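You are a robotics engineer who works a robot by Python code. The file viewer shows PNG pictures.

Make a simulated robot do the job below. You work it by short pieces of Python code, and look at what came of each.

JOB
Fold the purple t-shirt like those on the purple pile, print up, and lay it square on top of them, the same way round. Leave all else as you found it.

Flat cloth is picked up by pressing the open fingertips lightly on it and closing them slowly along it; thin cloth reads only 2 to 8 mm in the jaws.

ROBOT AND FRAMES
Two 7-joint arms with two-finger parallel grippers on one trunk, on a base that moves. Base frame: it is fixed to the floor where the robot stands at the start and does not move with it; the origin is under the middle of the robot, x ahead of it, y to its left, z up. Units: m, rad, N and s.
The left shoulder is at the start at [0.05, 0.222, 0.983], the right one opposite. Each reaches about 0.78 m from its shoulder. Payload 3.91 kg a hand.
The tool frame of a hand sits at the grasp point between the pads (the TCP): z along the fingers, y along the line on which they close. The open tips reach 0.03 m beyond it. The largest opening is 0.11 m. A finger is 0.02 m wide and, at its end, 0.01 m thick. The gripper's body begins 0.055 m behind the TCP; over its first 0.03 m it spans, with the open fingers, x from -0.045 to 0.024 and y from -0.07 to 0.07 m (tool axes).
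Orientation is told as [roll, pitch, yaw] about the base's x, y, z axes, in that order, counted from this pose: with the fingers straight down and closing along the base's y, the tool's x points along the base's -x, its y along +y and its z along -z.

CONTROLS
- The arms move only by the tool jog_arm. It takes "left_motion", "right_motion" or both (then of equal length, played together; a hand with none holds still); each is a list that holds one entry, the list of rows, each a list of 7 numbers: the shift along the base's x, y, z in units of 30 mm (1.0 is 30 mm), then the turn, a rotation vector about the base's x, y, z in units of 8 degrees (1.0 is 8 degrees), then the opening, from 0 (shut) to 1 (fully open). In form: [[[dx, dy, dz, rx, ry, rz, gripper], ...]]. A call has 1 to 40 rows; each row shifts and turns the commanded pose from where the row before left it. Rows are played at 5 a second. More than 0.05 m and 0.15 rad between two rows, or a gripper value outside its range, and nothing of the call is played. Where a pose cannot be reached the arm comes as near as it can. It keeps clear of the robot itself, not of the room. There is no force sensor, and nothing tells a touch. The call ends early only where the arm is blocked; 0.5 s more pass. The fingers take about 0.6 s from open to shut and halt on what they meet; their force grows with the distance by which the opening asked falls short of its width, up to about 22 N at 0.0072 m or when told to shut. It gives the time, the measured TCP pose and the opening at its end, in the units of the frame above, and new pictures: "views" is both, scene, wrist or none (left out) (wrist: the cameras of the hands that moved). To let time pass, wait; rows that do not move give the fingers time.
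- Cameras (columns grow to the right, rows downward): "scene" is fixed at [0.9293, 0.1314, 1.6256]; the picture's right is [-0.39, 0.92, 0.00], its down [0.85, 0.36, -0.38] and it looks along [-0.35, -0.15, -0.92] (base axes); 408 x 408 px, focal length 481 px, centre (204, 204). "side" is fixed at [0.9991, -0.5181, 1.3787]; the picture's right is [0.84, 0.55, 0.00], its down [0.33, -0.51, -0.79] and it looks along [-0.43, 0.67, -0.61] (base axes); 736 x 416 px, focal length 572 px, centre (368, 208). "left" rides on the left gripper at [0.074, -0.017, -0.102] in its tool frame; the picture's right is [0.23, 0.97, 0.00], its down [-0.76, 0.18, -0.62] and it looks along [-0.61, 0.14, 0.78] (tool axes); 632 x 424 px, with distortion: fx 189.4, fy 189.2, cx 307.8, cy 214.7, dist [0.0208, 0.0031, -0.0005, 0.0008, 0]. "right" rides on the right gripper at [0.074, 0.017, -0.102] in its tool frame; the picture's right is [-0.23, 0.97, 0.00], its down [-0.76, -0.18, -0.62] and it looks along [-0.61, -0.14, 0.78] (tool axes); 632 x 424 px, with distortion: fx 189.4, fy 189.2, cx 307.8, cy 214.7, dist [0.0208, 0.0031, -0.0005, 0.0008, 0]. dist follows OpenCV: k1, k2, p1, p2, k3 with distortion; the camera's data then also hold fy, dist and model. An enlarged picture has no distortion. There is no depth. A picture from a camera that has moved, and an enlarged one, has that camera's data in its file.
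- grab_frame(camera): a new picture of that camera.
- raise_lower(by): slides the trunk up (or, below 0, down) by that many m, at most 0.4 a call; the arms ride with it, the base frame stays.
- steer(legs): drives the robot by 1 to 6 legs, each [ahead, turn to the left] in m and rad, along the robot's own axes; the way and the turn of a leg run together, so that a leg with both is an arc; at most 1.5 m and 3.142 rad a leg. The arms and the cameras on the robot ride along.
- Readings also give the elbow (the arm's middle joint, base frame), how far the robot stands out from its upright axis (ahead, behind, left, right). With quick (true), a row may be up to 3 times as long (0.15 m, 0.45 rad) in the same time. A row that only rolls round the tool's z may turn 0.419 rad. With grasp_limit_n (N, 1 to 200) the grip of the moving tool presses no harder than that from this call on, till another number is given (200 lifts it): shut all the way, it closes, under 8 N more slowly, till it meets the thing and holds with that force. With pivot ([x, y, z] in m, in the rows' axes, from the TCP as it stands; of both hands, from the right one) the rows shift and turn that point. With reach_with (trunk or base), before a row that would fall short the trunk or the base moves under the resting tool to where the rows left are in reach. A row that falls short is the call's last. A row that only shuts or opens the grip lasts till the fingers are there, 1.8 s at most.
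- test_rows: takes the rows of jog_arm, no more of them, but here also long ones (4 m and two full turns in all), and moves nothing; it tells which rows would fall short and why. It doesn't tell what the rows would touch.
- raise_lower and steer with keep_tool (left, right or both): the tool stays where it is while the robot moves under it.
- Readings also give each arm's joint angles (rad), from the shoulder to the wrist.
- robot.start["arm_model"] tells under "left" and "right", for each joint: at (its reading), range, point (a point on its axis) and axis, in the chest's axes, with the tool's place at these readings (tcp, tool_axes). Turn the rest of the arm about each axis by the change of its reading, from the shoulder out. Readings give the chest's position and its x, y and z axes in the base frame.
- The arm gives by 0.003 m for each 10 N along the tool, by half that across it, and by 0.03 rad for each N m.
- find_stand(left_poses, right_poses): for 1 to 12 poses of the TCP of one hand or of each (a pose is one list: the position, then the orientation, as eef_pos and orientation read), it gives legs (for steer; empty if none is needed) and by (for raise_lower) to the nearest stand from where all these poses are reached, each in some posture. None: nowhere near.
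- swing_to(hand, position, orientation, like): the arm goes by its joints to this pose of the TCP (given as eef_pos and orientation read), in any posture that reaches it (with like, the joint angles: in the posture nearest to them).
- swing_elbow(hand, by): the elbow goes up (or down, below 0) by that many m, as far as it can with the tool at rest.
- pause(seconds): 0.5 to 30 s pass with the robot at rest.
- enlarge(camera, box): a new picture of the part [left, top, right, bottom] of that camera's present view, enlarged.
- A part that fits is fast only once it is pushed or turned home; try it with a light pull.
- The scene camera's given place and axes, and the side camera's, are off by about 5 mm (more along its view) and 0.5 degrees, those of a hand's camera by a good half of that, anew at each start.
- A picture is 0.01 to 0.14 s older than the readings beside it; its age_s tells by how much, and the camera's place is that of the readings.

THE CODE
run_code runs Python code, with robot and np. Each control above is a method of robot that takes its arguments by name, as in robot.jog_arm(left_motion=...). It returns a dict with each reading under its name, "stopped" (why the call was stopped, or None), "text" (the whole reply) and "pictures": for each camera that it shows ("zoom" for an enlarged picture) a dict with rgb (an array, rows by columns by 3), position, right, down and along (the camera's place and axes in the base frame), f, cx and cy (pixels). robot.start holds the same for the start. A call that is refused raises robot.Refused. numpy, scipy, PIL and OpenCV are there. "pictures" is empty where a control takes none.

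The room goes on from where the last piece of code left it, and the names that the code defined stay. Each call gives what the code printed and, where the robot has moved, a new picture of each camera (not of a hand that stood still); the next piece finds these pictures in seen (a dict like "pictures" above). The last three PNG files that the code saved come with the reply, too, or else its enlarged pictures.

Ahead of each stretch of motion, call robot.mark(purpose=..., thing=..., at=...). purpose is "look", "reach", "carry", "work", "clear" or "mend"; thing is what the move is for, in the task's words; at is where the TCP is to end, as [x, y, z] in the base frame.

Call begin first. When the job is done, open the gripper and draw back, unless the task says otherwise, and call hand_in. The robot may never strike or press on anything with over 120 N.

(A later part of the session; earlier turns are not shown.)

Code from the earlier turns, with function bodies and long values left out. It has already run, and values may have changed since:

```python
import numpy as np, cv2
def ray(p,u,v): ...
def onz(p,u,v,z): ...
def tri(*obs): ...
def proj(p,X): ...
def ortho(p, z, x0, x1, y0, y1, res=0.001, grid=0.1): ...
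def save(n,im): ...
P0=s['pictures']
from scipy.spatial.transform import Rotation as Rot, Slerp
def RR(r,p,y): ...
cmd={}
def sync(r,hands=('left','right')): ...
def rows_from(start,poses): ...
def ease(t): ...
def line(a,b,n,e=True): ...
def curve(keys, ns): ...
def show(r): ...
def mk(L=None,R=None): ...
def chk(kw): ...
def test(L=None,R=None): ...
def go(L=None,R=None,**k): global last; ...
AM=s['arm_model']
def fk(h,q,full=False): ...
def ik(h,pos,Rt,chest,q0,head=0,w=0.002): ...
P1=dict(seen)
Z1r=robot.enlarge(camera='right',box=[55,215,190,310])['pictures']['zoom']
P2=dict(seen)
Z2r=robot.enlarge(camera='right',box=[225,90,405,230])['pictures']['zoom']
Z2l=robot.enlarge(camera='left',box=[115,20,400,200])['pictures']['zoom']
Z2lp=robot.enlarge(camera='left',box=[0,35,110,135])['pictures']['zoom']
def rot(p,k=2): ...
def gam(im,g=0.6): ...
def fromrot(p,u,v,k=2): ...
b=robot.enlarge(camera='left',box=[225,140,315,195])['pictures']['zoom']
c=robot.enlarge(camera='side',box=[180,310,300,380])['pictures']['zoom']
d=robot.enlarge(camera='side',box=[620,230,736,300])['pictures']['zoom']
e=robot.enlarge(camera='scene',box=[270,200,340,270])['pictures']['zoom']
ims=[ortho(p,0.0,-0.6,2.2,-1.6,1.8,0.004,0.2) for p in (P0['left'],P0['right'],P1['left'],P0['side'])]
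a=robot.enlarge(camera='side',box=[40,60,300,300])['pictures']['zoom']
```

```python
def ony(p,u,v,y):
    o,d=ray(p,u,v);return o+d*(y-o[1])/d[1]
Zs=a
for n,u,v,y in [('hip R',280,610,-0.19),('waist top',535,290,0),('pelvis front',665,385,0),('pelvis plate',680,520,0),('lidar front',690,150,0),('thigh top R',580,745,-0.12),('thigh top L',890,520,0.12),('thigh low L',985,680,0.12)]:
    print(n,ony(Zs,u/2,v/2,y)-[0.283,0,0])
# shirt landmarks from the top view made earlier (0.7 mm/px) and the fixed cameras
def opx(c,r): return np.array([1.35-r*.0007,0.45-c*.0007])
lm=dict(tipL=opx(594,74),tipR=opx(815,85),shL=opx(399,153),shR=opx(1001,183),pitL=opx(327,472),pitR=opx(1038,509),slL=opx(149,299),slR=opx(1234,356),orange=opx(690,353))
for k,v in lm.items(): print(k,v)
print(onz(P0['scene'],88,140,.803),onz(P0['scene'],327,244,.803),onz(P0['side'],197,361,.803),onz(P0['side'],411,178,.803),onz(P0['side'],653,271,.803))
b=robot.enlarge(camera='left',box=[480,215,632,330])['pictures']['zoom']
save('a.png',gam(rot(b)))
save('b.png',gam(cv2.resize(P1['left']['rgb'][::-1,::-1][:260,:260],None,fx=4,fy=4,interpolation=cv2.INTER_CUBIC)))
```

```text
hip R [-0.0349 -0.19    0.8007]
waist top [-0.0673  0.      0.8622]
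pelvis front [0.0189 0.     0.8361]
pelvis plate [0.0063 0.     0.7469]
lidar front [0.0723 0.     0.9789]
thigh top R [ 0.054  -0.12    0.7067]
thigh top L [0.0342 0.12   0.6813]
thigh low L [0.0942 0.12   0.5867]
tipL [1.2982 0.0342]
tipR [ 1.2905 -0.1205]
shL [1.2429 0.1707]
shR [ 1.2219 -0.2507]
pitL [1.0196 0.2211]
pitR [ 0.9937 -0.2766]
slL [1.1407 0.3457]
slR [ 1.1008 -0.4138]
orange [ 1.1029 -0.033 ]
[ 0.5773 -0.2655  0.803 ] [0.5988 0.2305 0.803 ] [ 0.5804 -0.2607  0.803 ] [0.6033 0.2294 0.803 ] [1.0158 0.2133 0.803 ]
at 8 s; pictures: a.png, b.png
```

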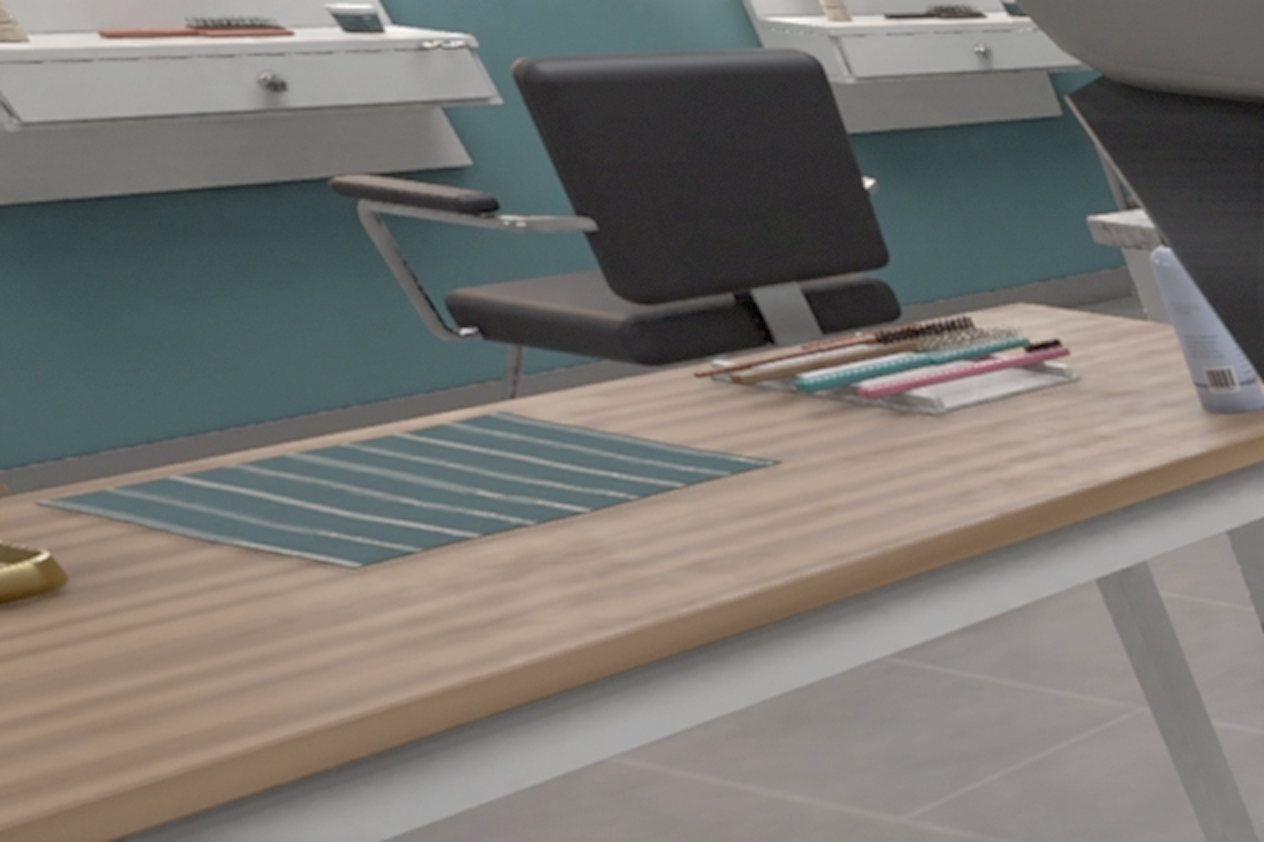

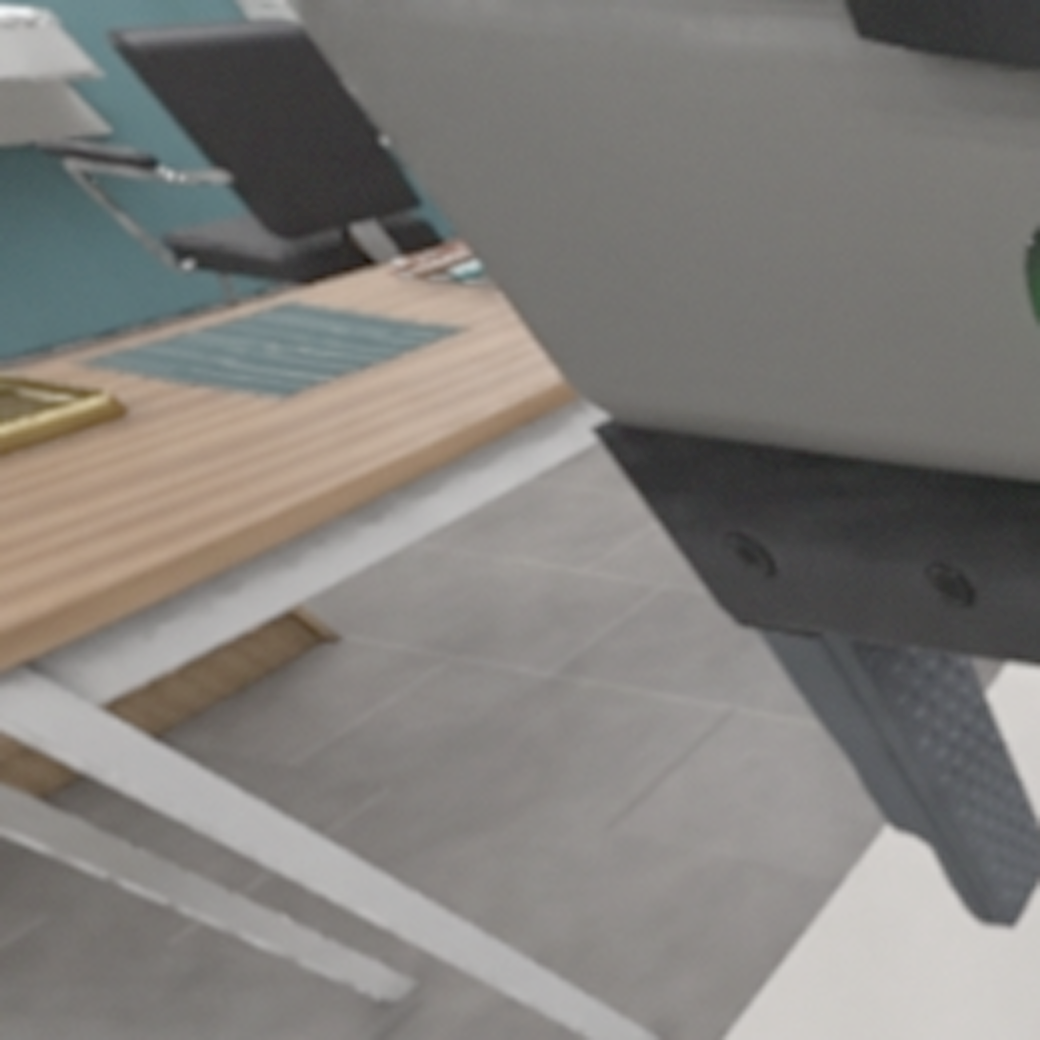

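```python
def HR(tilt,yaw,head=0,lean=0):
    return Rot.from_euler('z',head,degrees=True)*Rot.from_euler('y',-tilt,degrees=True)*Rot.from_euler('x',lean,degrees=True)*Rot.from_euler('z',yaw,degrees=True)
def tcp_from_tip(tip,R): return np.array(tip,float)-R.apply([0,0,-0.03])
def follow(h,poses,chest,q,head=0,every=1,verbose=True):
    rg=np.array(AM[h]['range']);mid=rg.mean(1)
    for i,(p,R,g) in enumerate(poses):
        q,e=ik(h,p,R,chest,q,head)
        if verbose and (i%every==0 or e>0.002): print(i,np.round(p,3),q.round(2),round(e,4),'elbow',(fk(h,q,True)[2][3]+[0,0,chest[2]]).round(2))
    return q
for yaw,q0 in ((90,[1.3,0.6,-1.1,1.2,-1.3,1.5,2.2]),(-90,[1.3,0.6,-1.1,1.2,-1.3,1.5,-0.8])):
    print('yaw',yaw)
    keys=[]
    for f,z,t in [(0.50,0.95,0),(0.50,0.80,0),(0.50,1.0,25),(0.48,1.2,50),(0.47,1.37,70),(0.59,1.2,60),(0.72,1.05,50),(0.60,0.92,45),(0.47,0.81,40)]:
        R=HR(t,yaw);keys.append([tcp_from_tip([f,-0.315,z],R),R,0])
    follow('right',curve(keys,[4]*8),[0,0,1.20],np.array(q0),every=4)
```

```text
yaw 90
0 [ 0.5   -0.315  0.911] [ 1.22  0.89 -1.36  1.42 -1.78  1.47  2.09] 0.0 elbow [ 0.24 -0.44  1.13]
4 [ 0.499 -0.315  0.852] [ 1.09  0.9  -1.39  1.44 -1.9   1.25  2.13] 0.0 elbow [ 0.23 -0.44  1.11]
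8 [ 0.481 -0.315  1.076] [ 1.35  1.23 -1.18  2.01 -1.94  1.37  2.34] 0.0 elbow [ 0.17 -0.5   1.18]
12 [ 0.452 -0.315  1.269] [ 1.64  1.29 -0.94  2.13 -1.89  1.49  2.35] 0.0 elbow [ 0.15 -0.5   1.22]
16 [ 0.455 -0.315  1.362] [ 1.77  1.2  -0.87  2.04 -1.95  1.5   2.31] 0.0 elbow [ 0.17 -0.49  1.24]
20 [ 0.603 -0.315  1.177] [ 1.42  1.03 -1.11  1.73 -2.22  1.11  2.29] 0.0 elbow [ 0.22 -0.47  1.18]
24 [ 0.684 -0.315  1.036] [ 1.29  0.76 -1.21  1.23 -2.22  0.89  2.12] 0.0 elbow [ 0.27 -0.41  1.14]
28 [ 0.548 -0.315  0.912] [ 0.95  1.07 -1.26  1.75 -2.52  0.83  2.53] 0.0 elbow [ 0.18 -0.47  1.11]
yaw -90
0 [ 0.5   -0.315  0.911] [ 1.22  0.89 -1.37  1.42 -1.78  1.47 -1.05] 0.0 elbow [ 0.24 -0.44  1.13]
4 [ 0.499 -0.315  0.852] [ 1.1   0.9  -1.39  1.44 -1.9   1.25 -1.01] 0.0 elbow [ 0.23 -0.44  1.11]
8 [ 0.481 -0.315  1.076] [ 1.35  1.23 -1.18  2.01 -1.93  1.37 -0.8 ] 0.0 elbow [ 0.17 -0.5   1.18]
12 [ 0.452 -0.315  1.269] [ 1.64  1.29 -0.95  2.13 -1.89  1.48 -0.79] 0.0 elbow [ 0.15 -0.5   1.22]
16 [ 0.455 -0.315  1.362] [ 1.78  1.2  -0.88  2.04 -1.95  1.5  -0.83] 0.0 elbow [ 0.17 -0.49  1.24]
20 [ 0.603 -0.315  1.177] [ 1.43  1.03 -1.12  1.73 -2.22  1.11 -0.85] 0.0 elbow [ 0.22 -0.47  1.18]
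24 [ 0.684 -0.315  1.036] [ 1.29  0.76 -1.22  1.23 -2.22  0.88 -1.02] 0.0 elbow [ 0.27 -0.41  1.14]
28 [ 0.548 -0.315  0.912] [ 0.95  1.07 -1.27  1.75 -2.52  0.83 -0.61] 0.0 elbow [ 0.18 -0.47  1.11]
at 8 s; pictures: none, as the robot has not moved
```

```python
bx=0.283
def seq(h):
    sg=1 if h=='left' else -1
    y0=0 if h=='left' else -32
    out=[]
    for t in (0.5,1):
        a=cmd[h];out.append([a[0]*(1-t)+t*np.array([bx+0.38,sg*0.25,1.10]),Rot.from_euler('z',y0+(sg*135-y0)*t,degrees=True)*Rot.from_euler('y',-20*(1-t),degrees=True),1])
    out.append([np.array([bx+0.45,sg*0.29,1.0]),HR(0,sg*200),1])
    for f,z,t in [(0.51,0.88,0),(0.51,0.80,0),(0.51,1.0,20),(0.49,1.2,45),(0.47,1.39,65),(0.58,1.22,58),(0.70,1.05,50),(0.58,0.92,45),(0.45,0.81,40)]:
        R=HR(t,sg*270);out.append([tcp_from_tip([bx+f,sg*0.315,z],R),R,0])
    return out
t=test(seq('left'),seq('right'));print({k:v for k,v in t.items() if k not in('text','pictures')})
```

```text
left_motion 12 max step 0.2068 max turn 1.222
right_motion 12 max step 0.2068 max turn 1.222
every row is in reach
{'stopped': None, 'every row is in reach': ''}
at 8 s; pictures: scene, side
```

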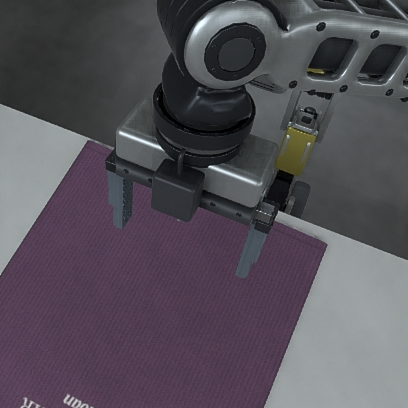

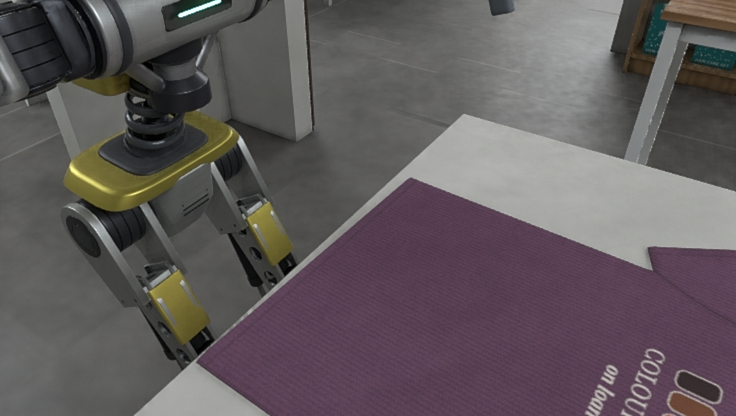

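```python
def turn_path(h,goal,yaw0,yaw1,tilt0,g,n,head=0):
    a=cmd[h];out=[]
    for i in range(1,n+1):
        t=ease(i/n)
        out.append([a[0]*(1-t)+t*np.array(goal),Rot.from_euler('z',head+yaw0+(yaw1-yaw0)*t,degrees=True)*Rot.from_euler('y',-tilt0*(1-t),degrees=True),a[2]*(1-min(1,i/8))+g*min(1,i/8)])
    return out
Lp=turn_path('left',[bx+0.38,0.25,1.10],0,135,20,0.6,21)
Rp=turn_path('right',[bx+0.38,-0.25,1.10],-32,-135,19,0.6,21)
t=test(Lp,Rp)
if 'every row' in t['text']:
    robot.mark(purpose='reach',thing='purple t-shirt, at the hem and the shoulder',at=[0.615,0.12,0.83])
    r=go(Lp,Rp)
    if not r['stopped']:
        r=robot.steer(legs=[[0,np.pi/2],[0.63,0],[np.pi*0.323,-np.pi]]);show(r);sync(r);last=r;print(r['text'][:300])
```

```text
left_motion 21 max step 0.0159 max turn 0.142
right_motion 21 max step 0.0207 max turn 0.109
every row is in reach
t 12.6 stopped None
left [0.6635, 0.2496, 1.1006] [  0.1   0.  134.9] gap 0.0661 q [2.382, 0.97, -2.032, 1.923, -1.086, 1.644, 0.08] elb [0.4637, 0.4559, 1.2607]
right [0.6623, -0.2496, 1.1] [   0.2   -0.2 -134.9] gap 0.066 q [2.129, 1.012, -1.714, 1.929, -1.18, 1.78, 0.148] elb [0.4802, -0.465, 1.2246]
base [0.2829, 0.0027, -0.0] chest [0.2831, -0.0, 1.1334] [-0.374, 0.108] [0.471, 0.293, 0.528, 0.529]
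t 27.3 stopped None
left [1.1465, 0.2264, 1.0995] [ 0.2 -0.1 41.5] gap 0.0661 q [2.381, 0.97, -2.028, 1.923, -1.086, 1.646, 0.08] elb [1.3678, 0.4131, 1.2596]
right [0.648, 0.2552, 1.1] [  0.1  -0.1 131.7] gap 0.066 q [2.126, 1.012, -1.71, 1.929, -1.178, 1.782, 0.147] elb [0.4456, 0.4489, 1.2224]
base [0.9202, 0.6217, -1.629] chest [0.92, 0.6222, 1.1334] [-0.375, 0.108] [0.472, 0.293, 0.528, 0.529]
time_s: 27.3
left_eef_pos: [1.1465, 0.2264, 1.0995]
left_orientation: [0.004, -0.001, 0.725]
left_finger_gap: 0.0661
left_joint angles: [2.381, 0.97, -2.028, 1.923, -1.086, 1.646, 0.08]
left_elbow: [1.3678, 0.4131, 1.2596]
right_eef_pos: [0.648, 0.2552, 1.1]
right_orientation: [0.001, -0.002, 2.299]
at 27 s; pictures: scene, right, left, side
```

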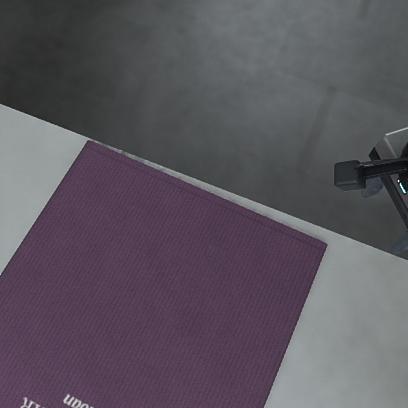

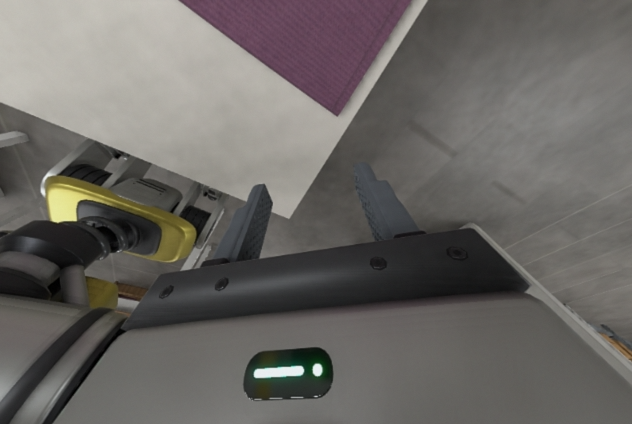

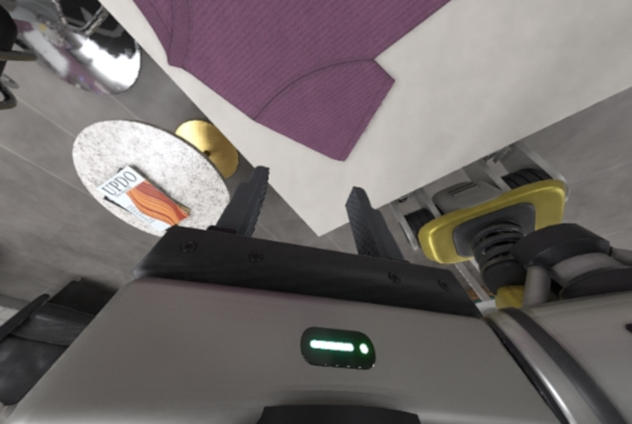

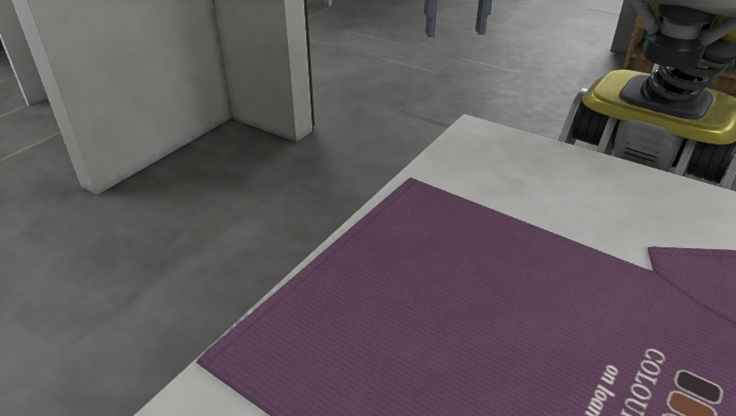

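```python
P3=dict(seen)
Z3l=robot.enlarge(camera='left',box=[130,0,420,180])['pictures']['zoom']
Z3r=robot.enlarge(camera='right',box=[230,0,440,225])['pictures']['zoom']
save('a.png',gam(np.hstack([ortho(Z3l,0.803,0.95,1.35,-0.05,0.45,0.0005,0.05)])))
save('b.png',gam(np.hstack([ortho(Z3r,0.803,0.5,0.8,0.05,0.55,0.0005,0.05)])))
save('c.png',cv2.resize(Z3r['rgb'],None,fx=2,fy=2,interpolation=cv2.INTER_CUBIC))
```

```text
at 27 s; pictures: a.png, b.png, c.png
```

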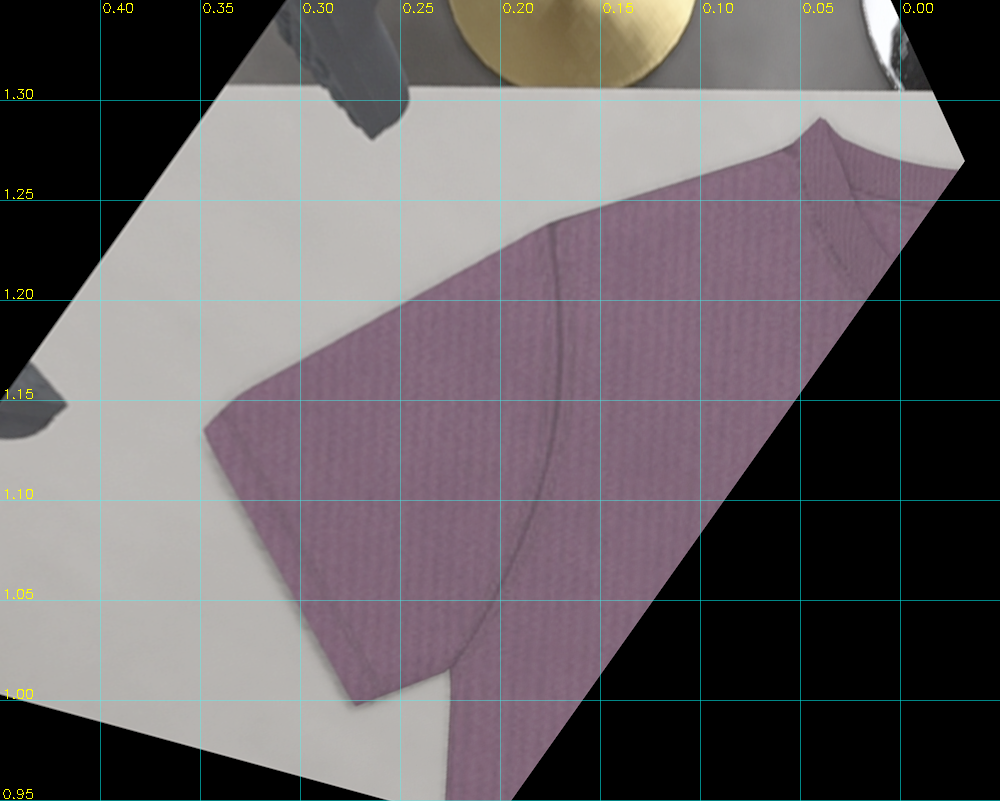

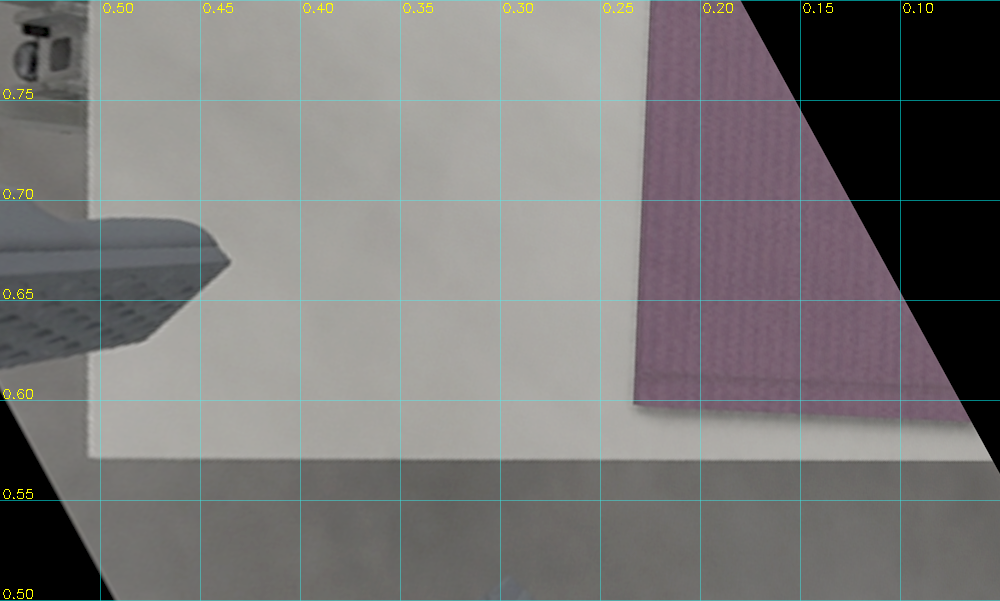

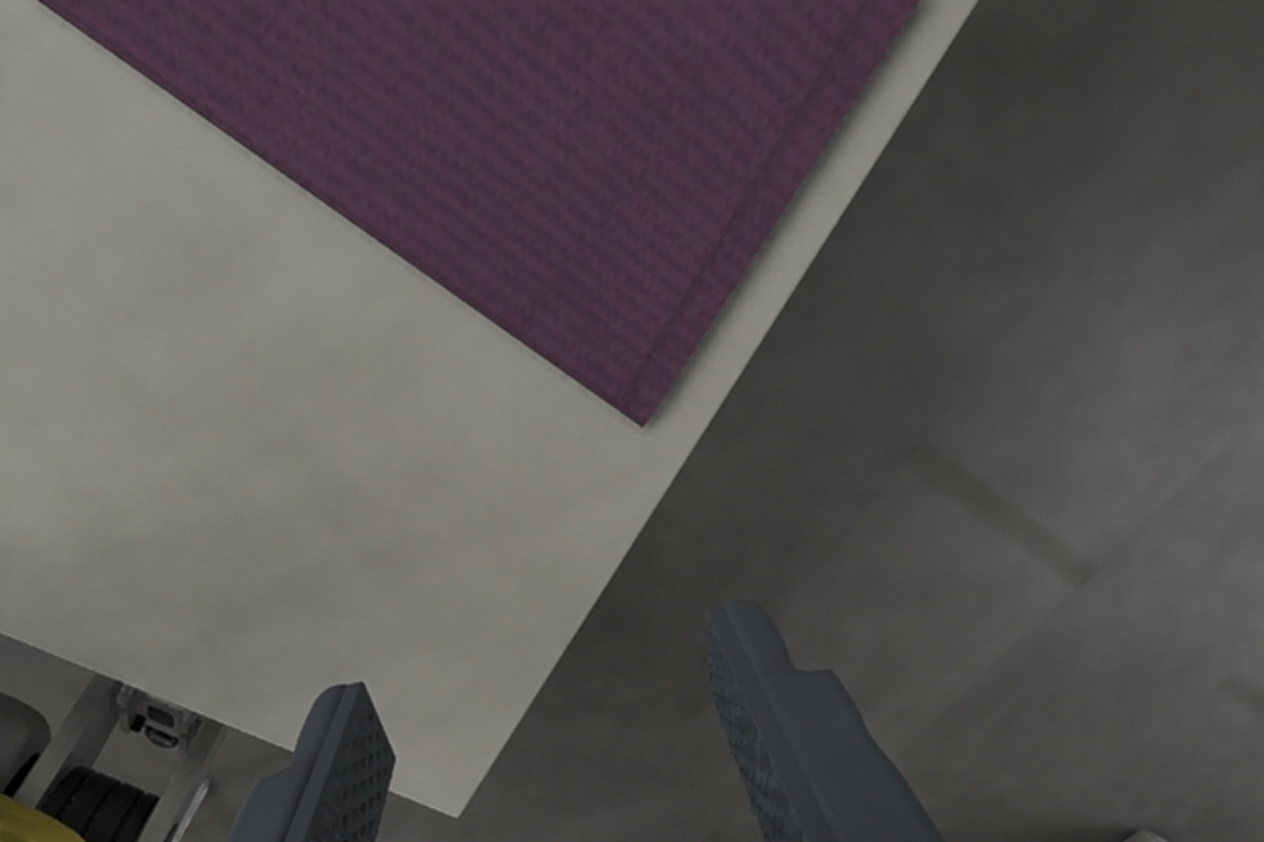

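```python
print('corner',tri((Z3r,458/2,816/2),(P0['side'],464,114),(P1['left'],495,104),(P0['left'],1110/2.5,608/2.5)))
HD=-92.2
GL=np.array([1.243,0.099]);GR=np.array([0.609,0.122])
def reach_path(h,goal,yaw0,yaw1,n):
    a=cmd[h];out=[]
    for i in range(1,n+1):
        t=ease(i/n);txy=ease(min(1,i/(n-3)));p=a[0]*(1-txy)+txy*np.array(goal);p[2]=a[0][2]*(1-t)+t*goal[2]
        out.append([p,Rot.from_euler('z',yaw0+(yaw1-yaw0)*t,degrees=True),0.6])
    return out
Lp=reach_path('left',[*GL,0.865],41.5,HD+270,21)
Rp=reach_path('right',[*GR,0.865],131.7,HD-270+360,21)
t=test(Lp,Rp)
if 'every row' in t['text']:
    robot.mark(purpose='reach',thing='purple t-shirt, at the hem and the shoulder',at=[0.609,0.122,0.83])
    r=go(Lp,Rp)
```

```text
corner (array([0.5735, 0.5072, 0.7985]), [0.0038, 0.0015, 0.0024, 0.0011])
left_motion 21 max step 0.0178 max turn 0.142
right_motion 21 max step 0.0169 max turn 0.139
every row is in reach
t 31.9 stopped None
left [1.2448, 0.0996, 0.8665] [ -0.1   0.1 177.8] gap 0.0661 q [1.773, 0.888, -2.159, 1.379, -1.349, 1.182, 2.0] elb [1.3489, 0.3479, 1.1637]
right [0.6089, 0.1235, 0.8654] [ 0.2  0.1 -2. ] gap 0.066 q [1.679, 0.757, -2.012, 1.382, -1.417, 1.232, 2.126] elb [0.4917, 0.3668, 1.1492]
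base [0.9201, 0.6217, -1.628] chest [0.9198, 0.6226, 1.1332] [-0.375, 0.108] [0.573, 0.293, 0.512, 0.485]
at 32 s; pictures: scene, right, left, side
```

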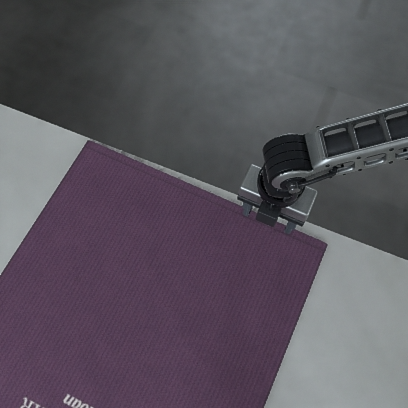

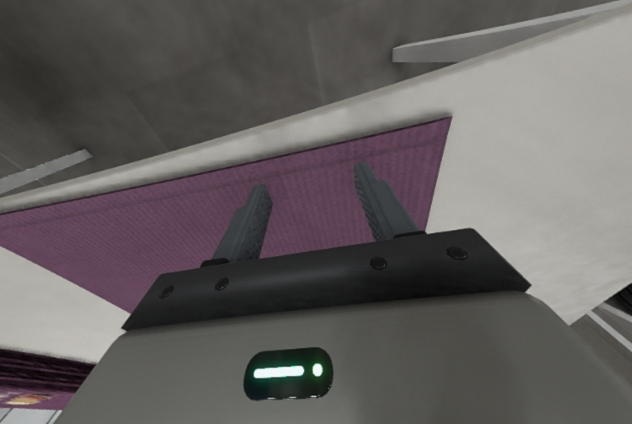

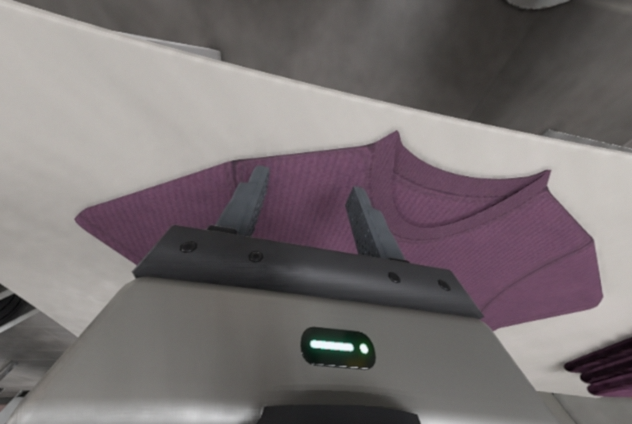

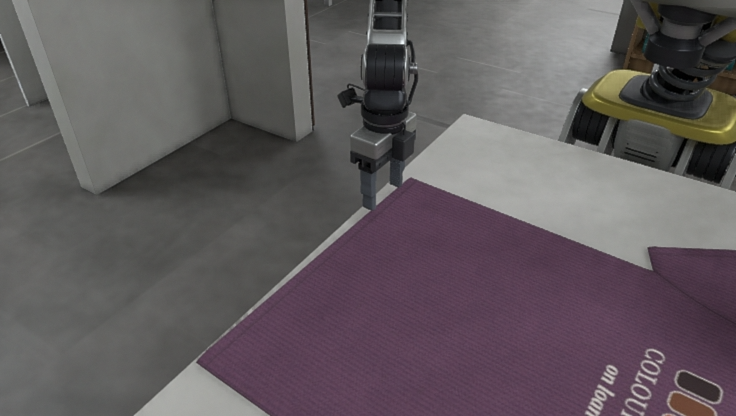

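```python
P4=dict(seen)
Z4r=robot.enlarge(camera='right',box=[230,90,470,250])['pictures']['zoom']
Z4l=robot.enlarge(camera='left',box=[200,100,440,260])['pictures']['zoom']
save('a.png',np.vstack([gam(cv2.resize(z['rgb'],None,fx=2,fy=2,interpolation=cv2.INTER_CUBIC)) for z in (Z4r,Z4l)]))
print('hem corner',tri((P4['right'],452,116.5),(Z3r,645/2,427/2)),tri((P4['right'],452,116.5),(Z3r,645/2,427/2),(P0['scene'],327,244),(P0['side'],411,178)))
print('collar tip',tri((P4['left'],397,130),(P3['left'],168,64),fromrot(Z2l,527,92)))
print('sleeve tip',tri((P4['left'],75,219),(P3['left'],343,161),fromrot(Z2l,118,141)))
print('tips',onz(P4['left'],397,130,.803),onz(P4['left'],550,170,.803),onz(P4['left'],234,160,.803),onz(P4['left'],594,238,.803))
save('b.png',gam(np.vstack([ortho(P4['left'],0.803,1.15,1.33,-0.3,0.3,0.0005,0.05),ortho(P4['right'],0.803,0.55,0.7,-0.3,0.3,0.0005,0.05)])))
```

```text
hem corner (array([0.5963, 0.2341, 0.8101]), [0.0025, 0.0025]) (array([0.5981, 0.2343, 0.8021]), [0.0061, 0.0022, 0.0037, 0.0039])
collar tip (array([1.2906, 0.0374, 0.8081]), [0.001, 0.003, 0.0019])
sleeve tip (array([1.1358, 0.3429, 0.8058]), [0.005, 0.0029, 0.0022])
tips [1.29   0.0339 0.803 ] [ 1.2821 -0.1174  0.803 ] [1.2384 0.1663 0.803 ] [ 1.2186 -0.2448  0.803 ]
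at 32 s; pictures: a.png, b.png
```

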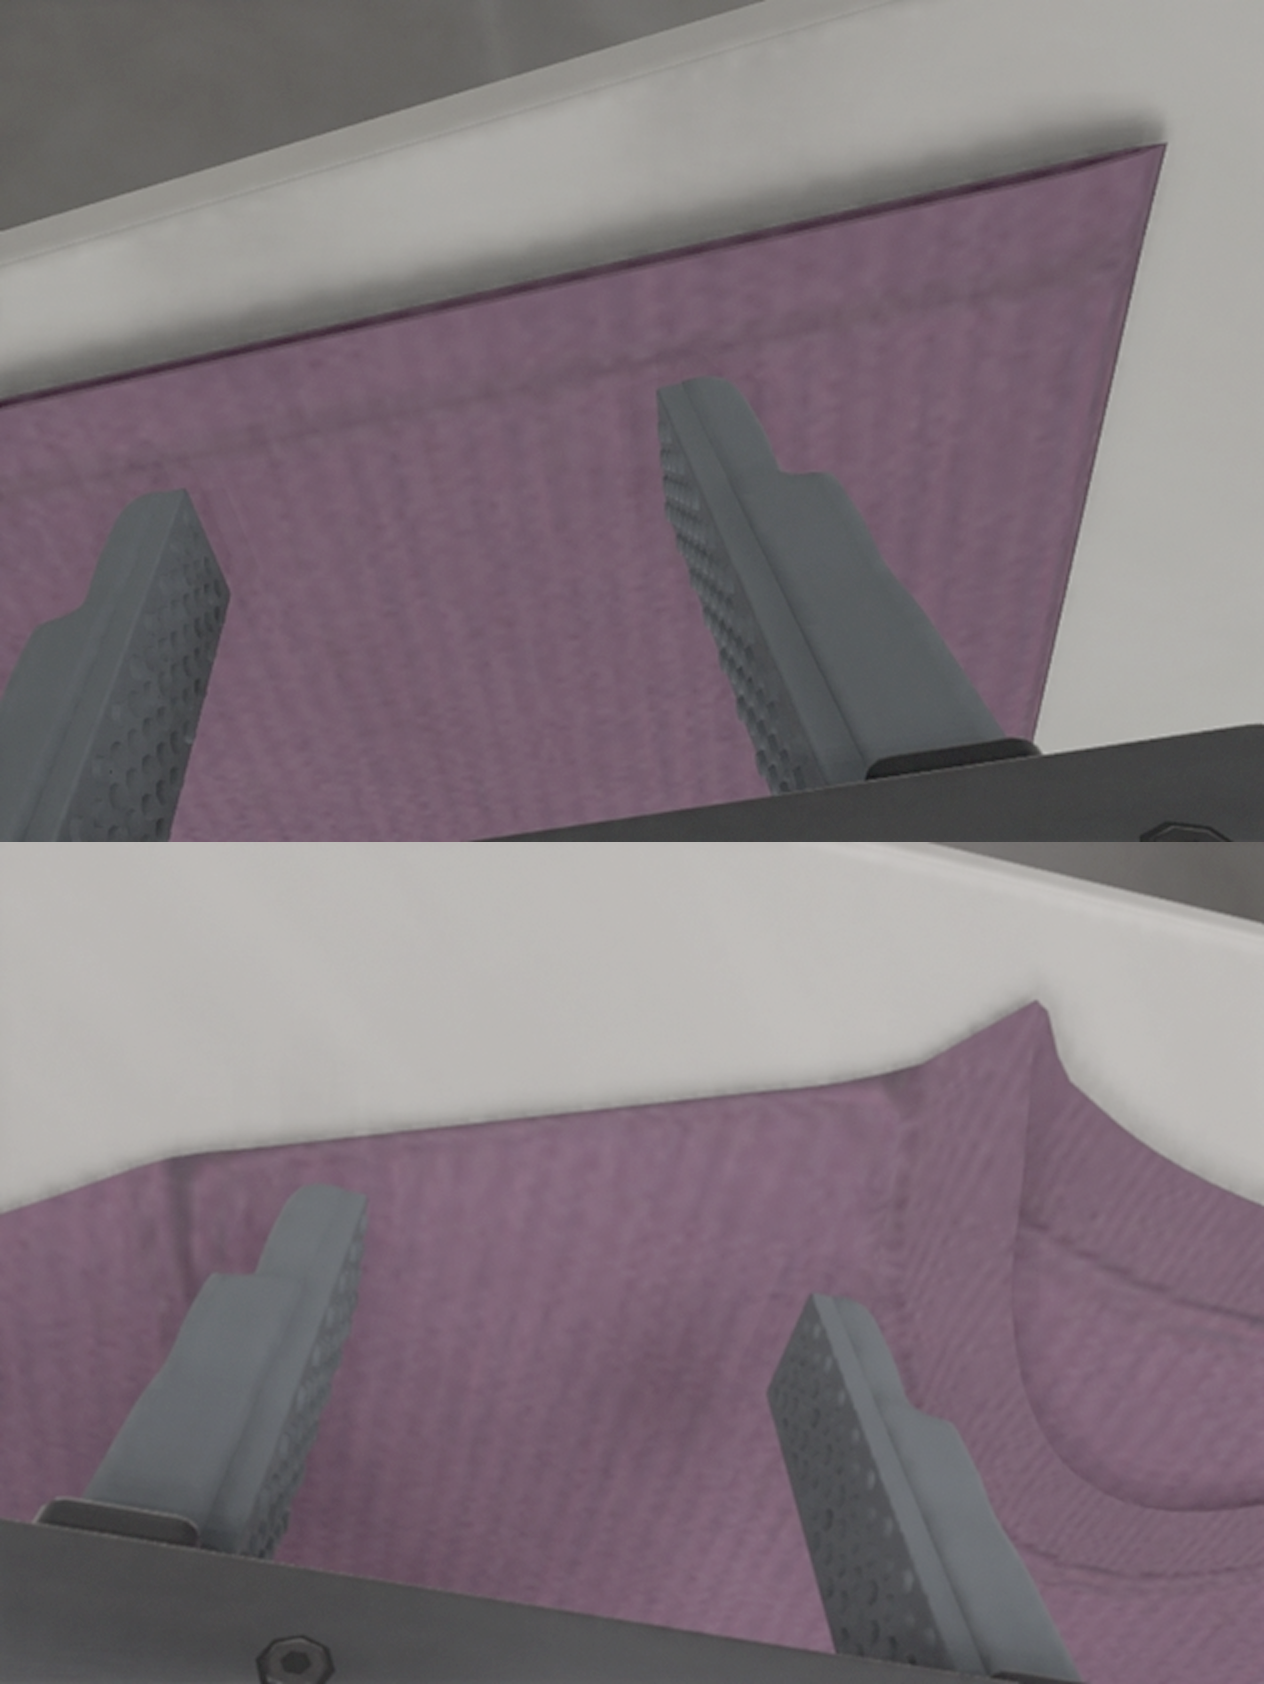

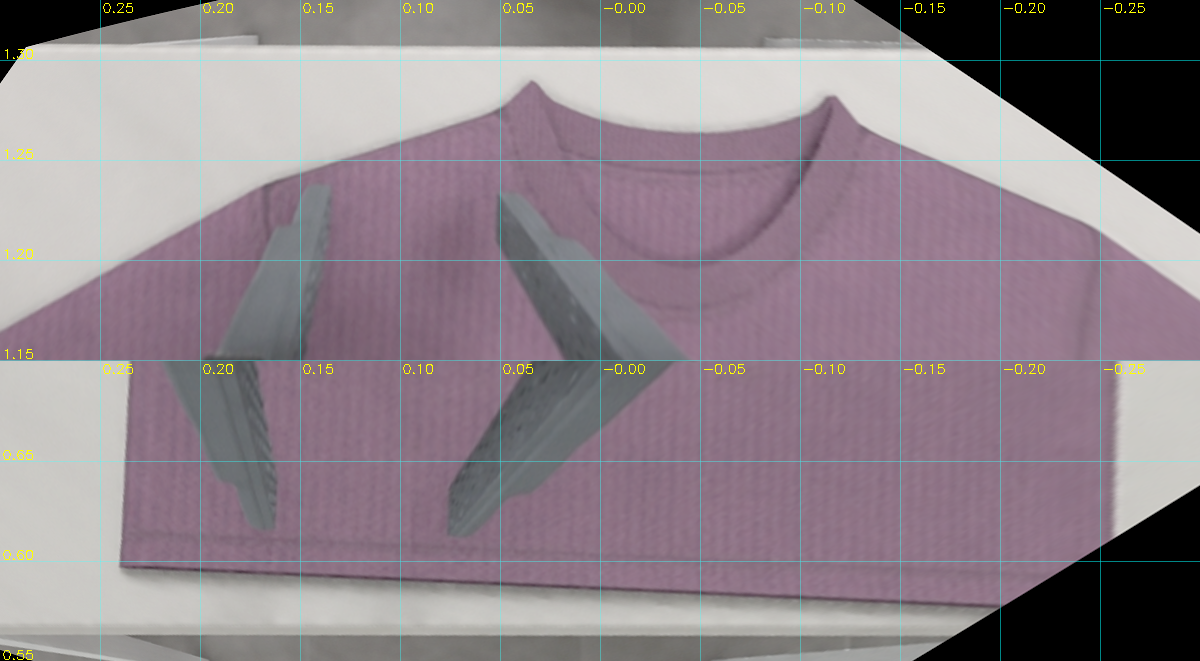

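```python
Lp=line(cmd['left'],[[1.240,0.0985,0.829],cmd['left'][1],0.6],5)
Rp=line(cmd['right'],[[0.608,0.121,0.830],cmd['right'][1],0.6],5)
r=go(Lp,Rp)
```

```text
t 33.3 stopped None
left [1.2403, 0.0988, 0.8315] [  0.1   0.1 177.8] gap 0.066 q [1.689, 0.855, -2.159, 1.337, -1.363, 1.108, 2.002] elb [1.3375, 0.3379, 1.145]
right [0.608, 0.1222, 0.8331] [-0.1  0.1 -1.9] gap 0.066 q [1.607, 0.735, -2.019, 1.34, -1.44, 1.168, 2.117] elb [0.4967, 0.3632, 1.1325]
base [0.9201, 0.6218, -1.628] chest [0.9203, 0.6233, 1.1333] [-0.375, 0.108] [0.573, 0.293, 0.505, 0.479]
at 33 s; pictures: scene, right, left, side
```

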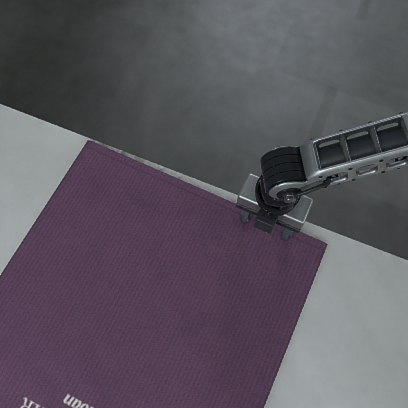

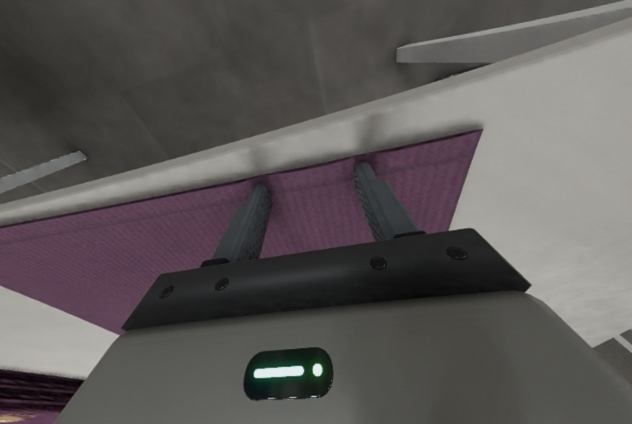

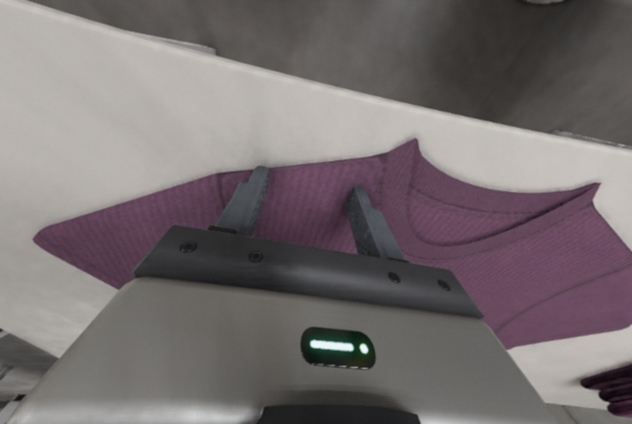

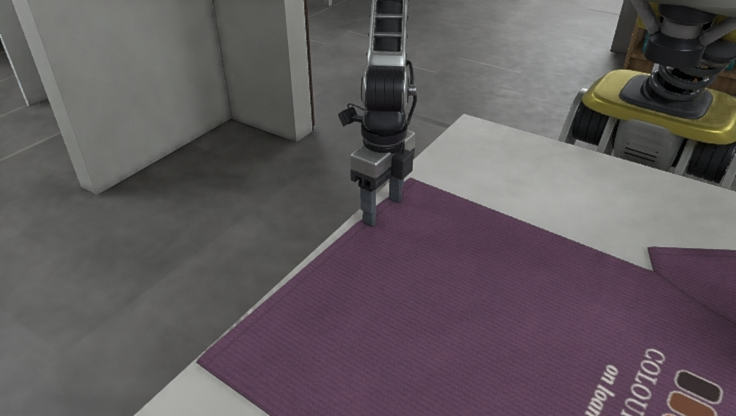

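```python
def tips(n='a.png',g=0.6):
    zr=robot.enlarge(camera='right',box=[220,120,420,250])['pictures']['zoom']
    zl=robot.enlarge(camera='left',box=[210,120,410,250])['pictures']['zoom']
    save(n,np.vstack([gam(cv2.resize(z['rgb'],None,fx=2,fy=2,interpolation=cv2.INTER_CUBIC),g) for z in (zr,zl)]))
    return zr,zl
def big(cam,box,n,g=0.7,k=2):
    z=robot.enlarge(camera=cam,box=box)['pictures']['zoom'];save(n,gam(cv2.resize(z['rgb'],None,fx=k,fy=k,interpolation=cv2.INTER_CUBIC),g));return z
tips();big('side',[320,170,450,245],'b.png')
r=robot.grab_frame(camera='side');print(r['text'])
```

```text
taken
at 33 s; pictures: a.png, b.png
```

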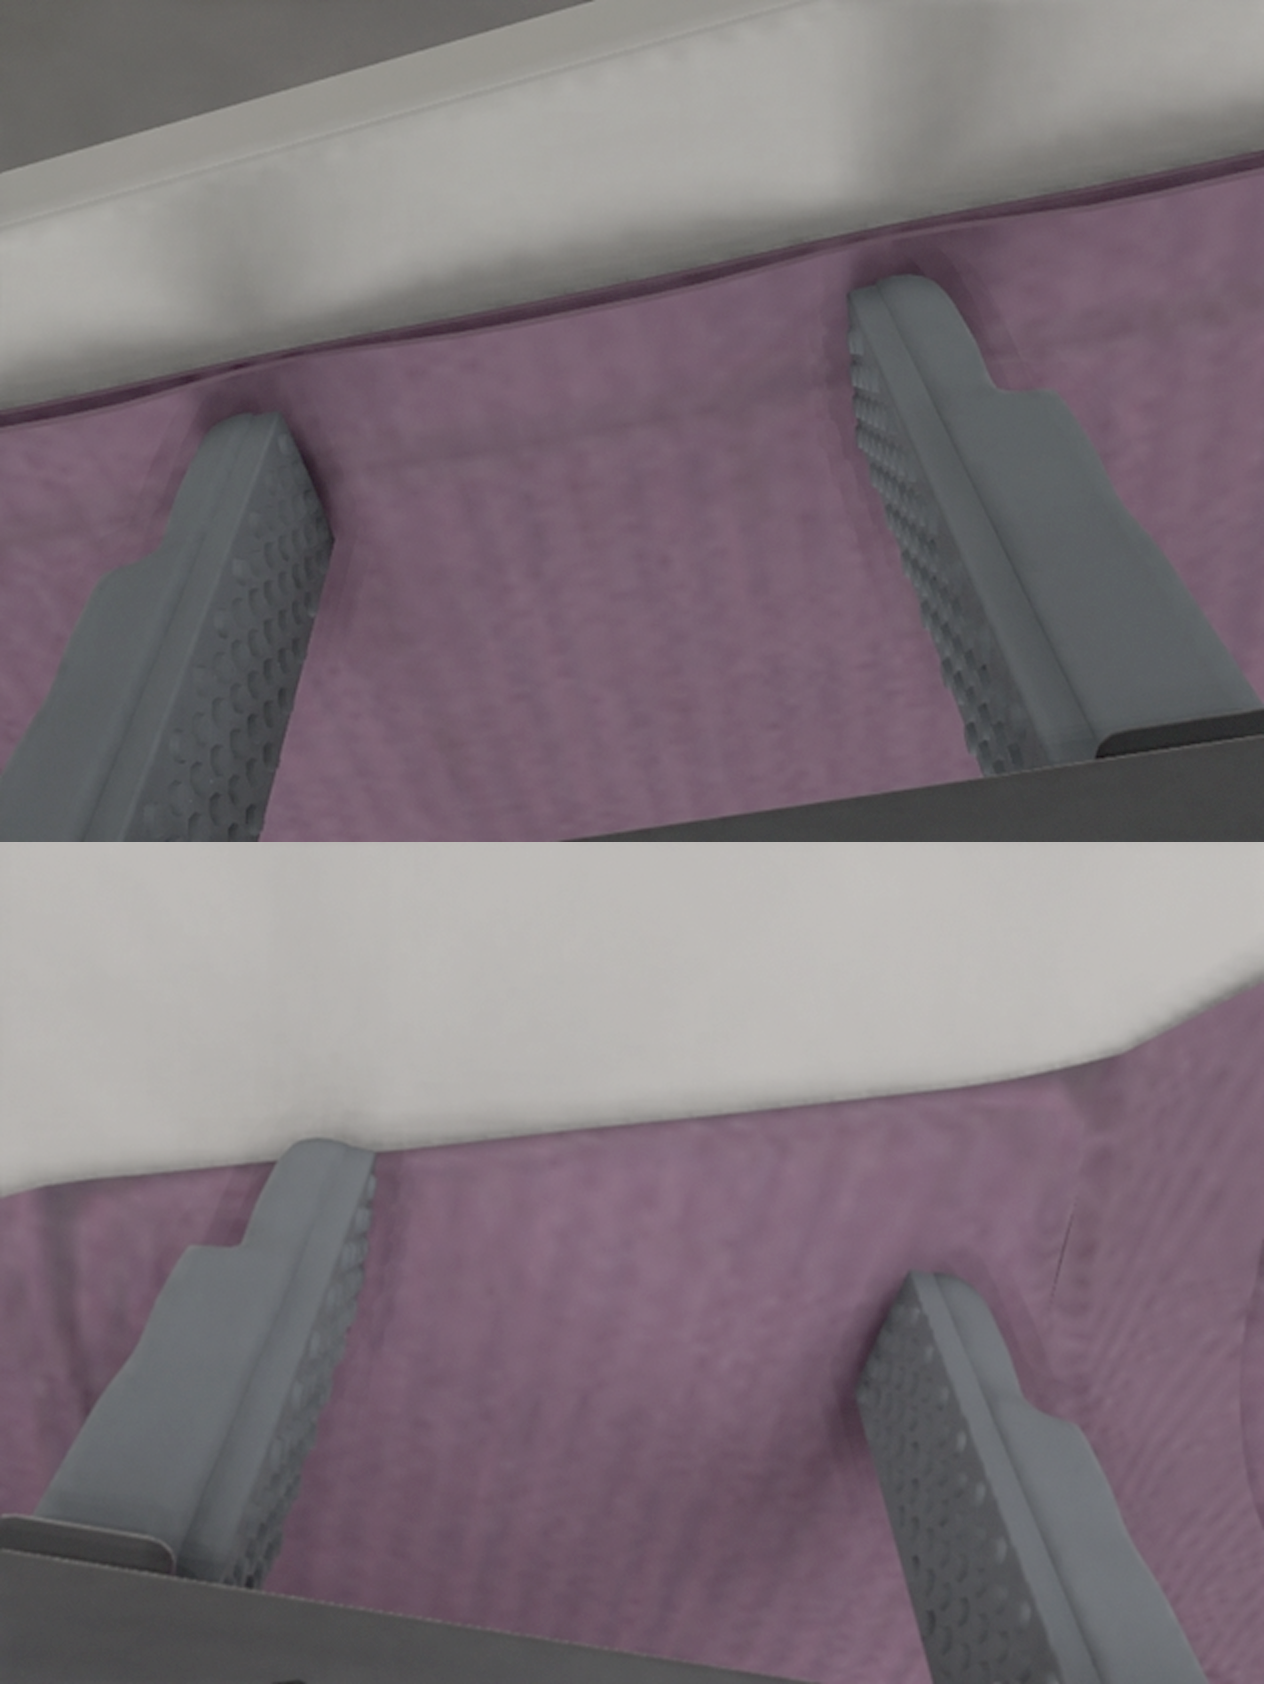

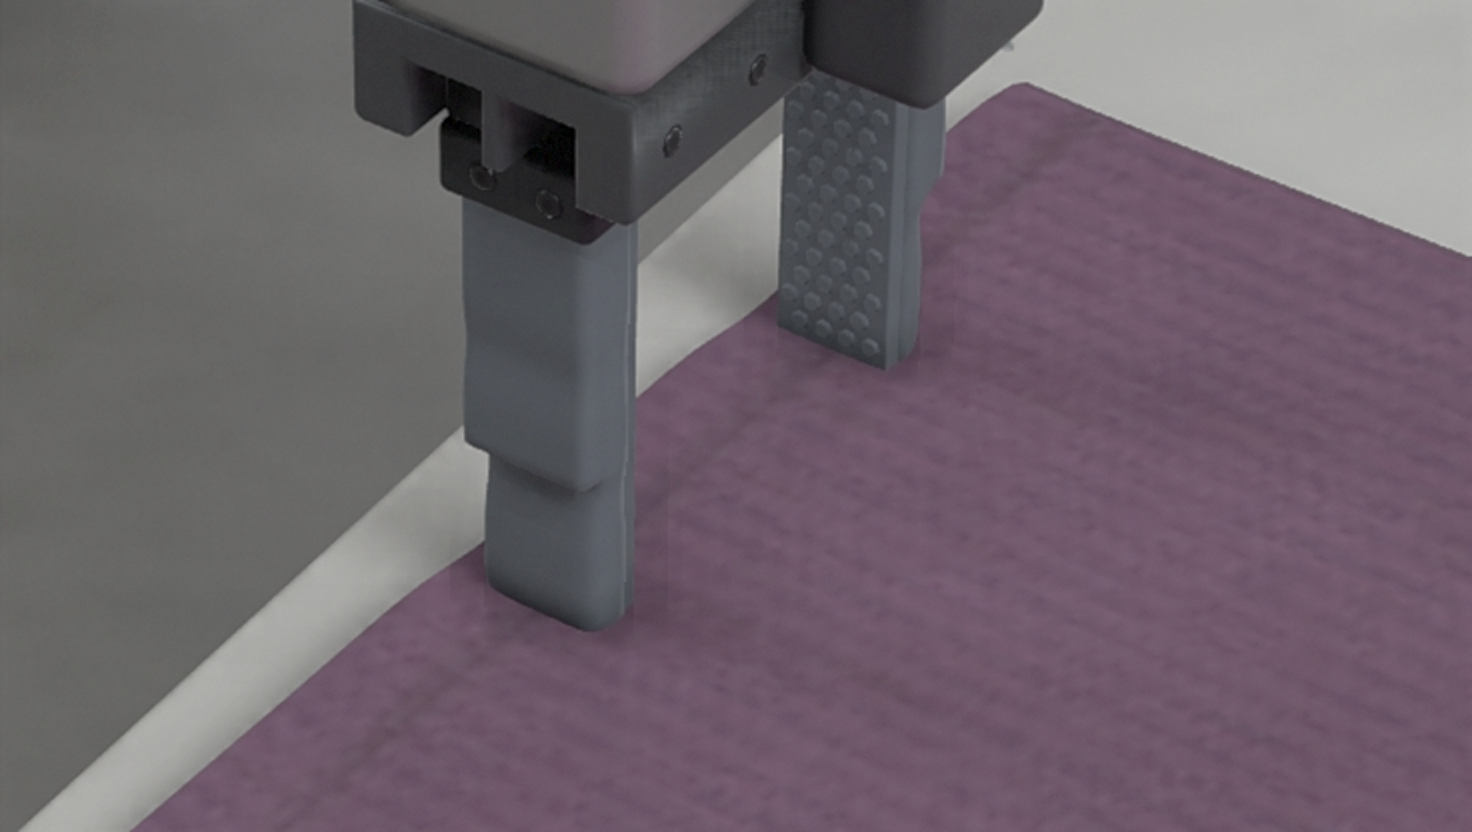

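```python
def close_rows(h,n,dz=0.0):
    p,R,g=cmd[h];return [[p+[0,0,dz*min(1,i/2)],R,g*max(0,1-i/n)] for i in range(1,n+3)]
r=go(close_rows('left',12,-0.001),close_rows('right',12))
tips();big('side',[320,170,450,245],'b.png')
```

```text
t 43.3 stopped None
left [1.2399, 0.0965, 0.832] [  0.3  -0.4 177.9] gap 0.0067 q [1.684, 0.855, -2.152, 1.332, -1.358, 1.107, 1.997] elb [1.3392, 0.3376, 1.1446]
right [0.6091, 0.1214, 0.8333] [ 0.1  0.1 -2. ] gap 0.0067 q [1.607, 0.735, -2.016, 1.337, -1.44, 1.171, 2.117] elb [0.4967, 0.3632, 1.1325]
base [0.9201, 0.6217, -1.628] chest [0.9202, 0.6233, 1.133] [-0.375, 0.108] [0.574, 0.293, 0.505, 0.479]
at 43 s; pictures: scene, right, left, side, a.png, b.png
```

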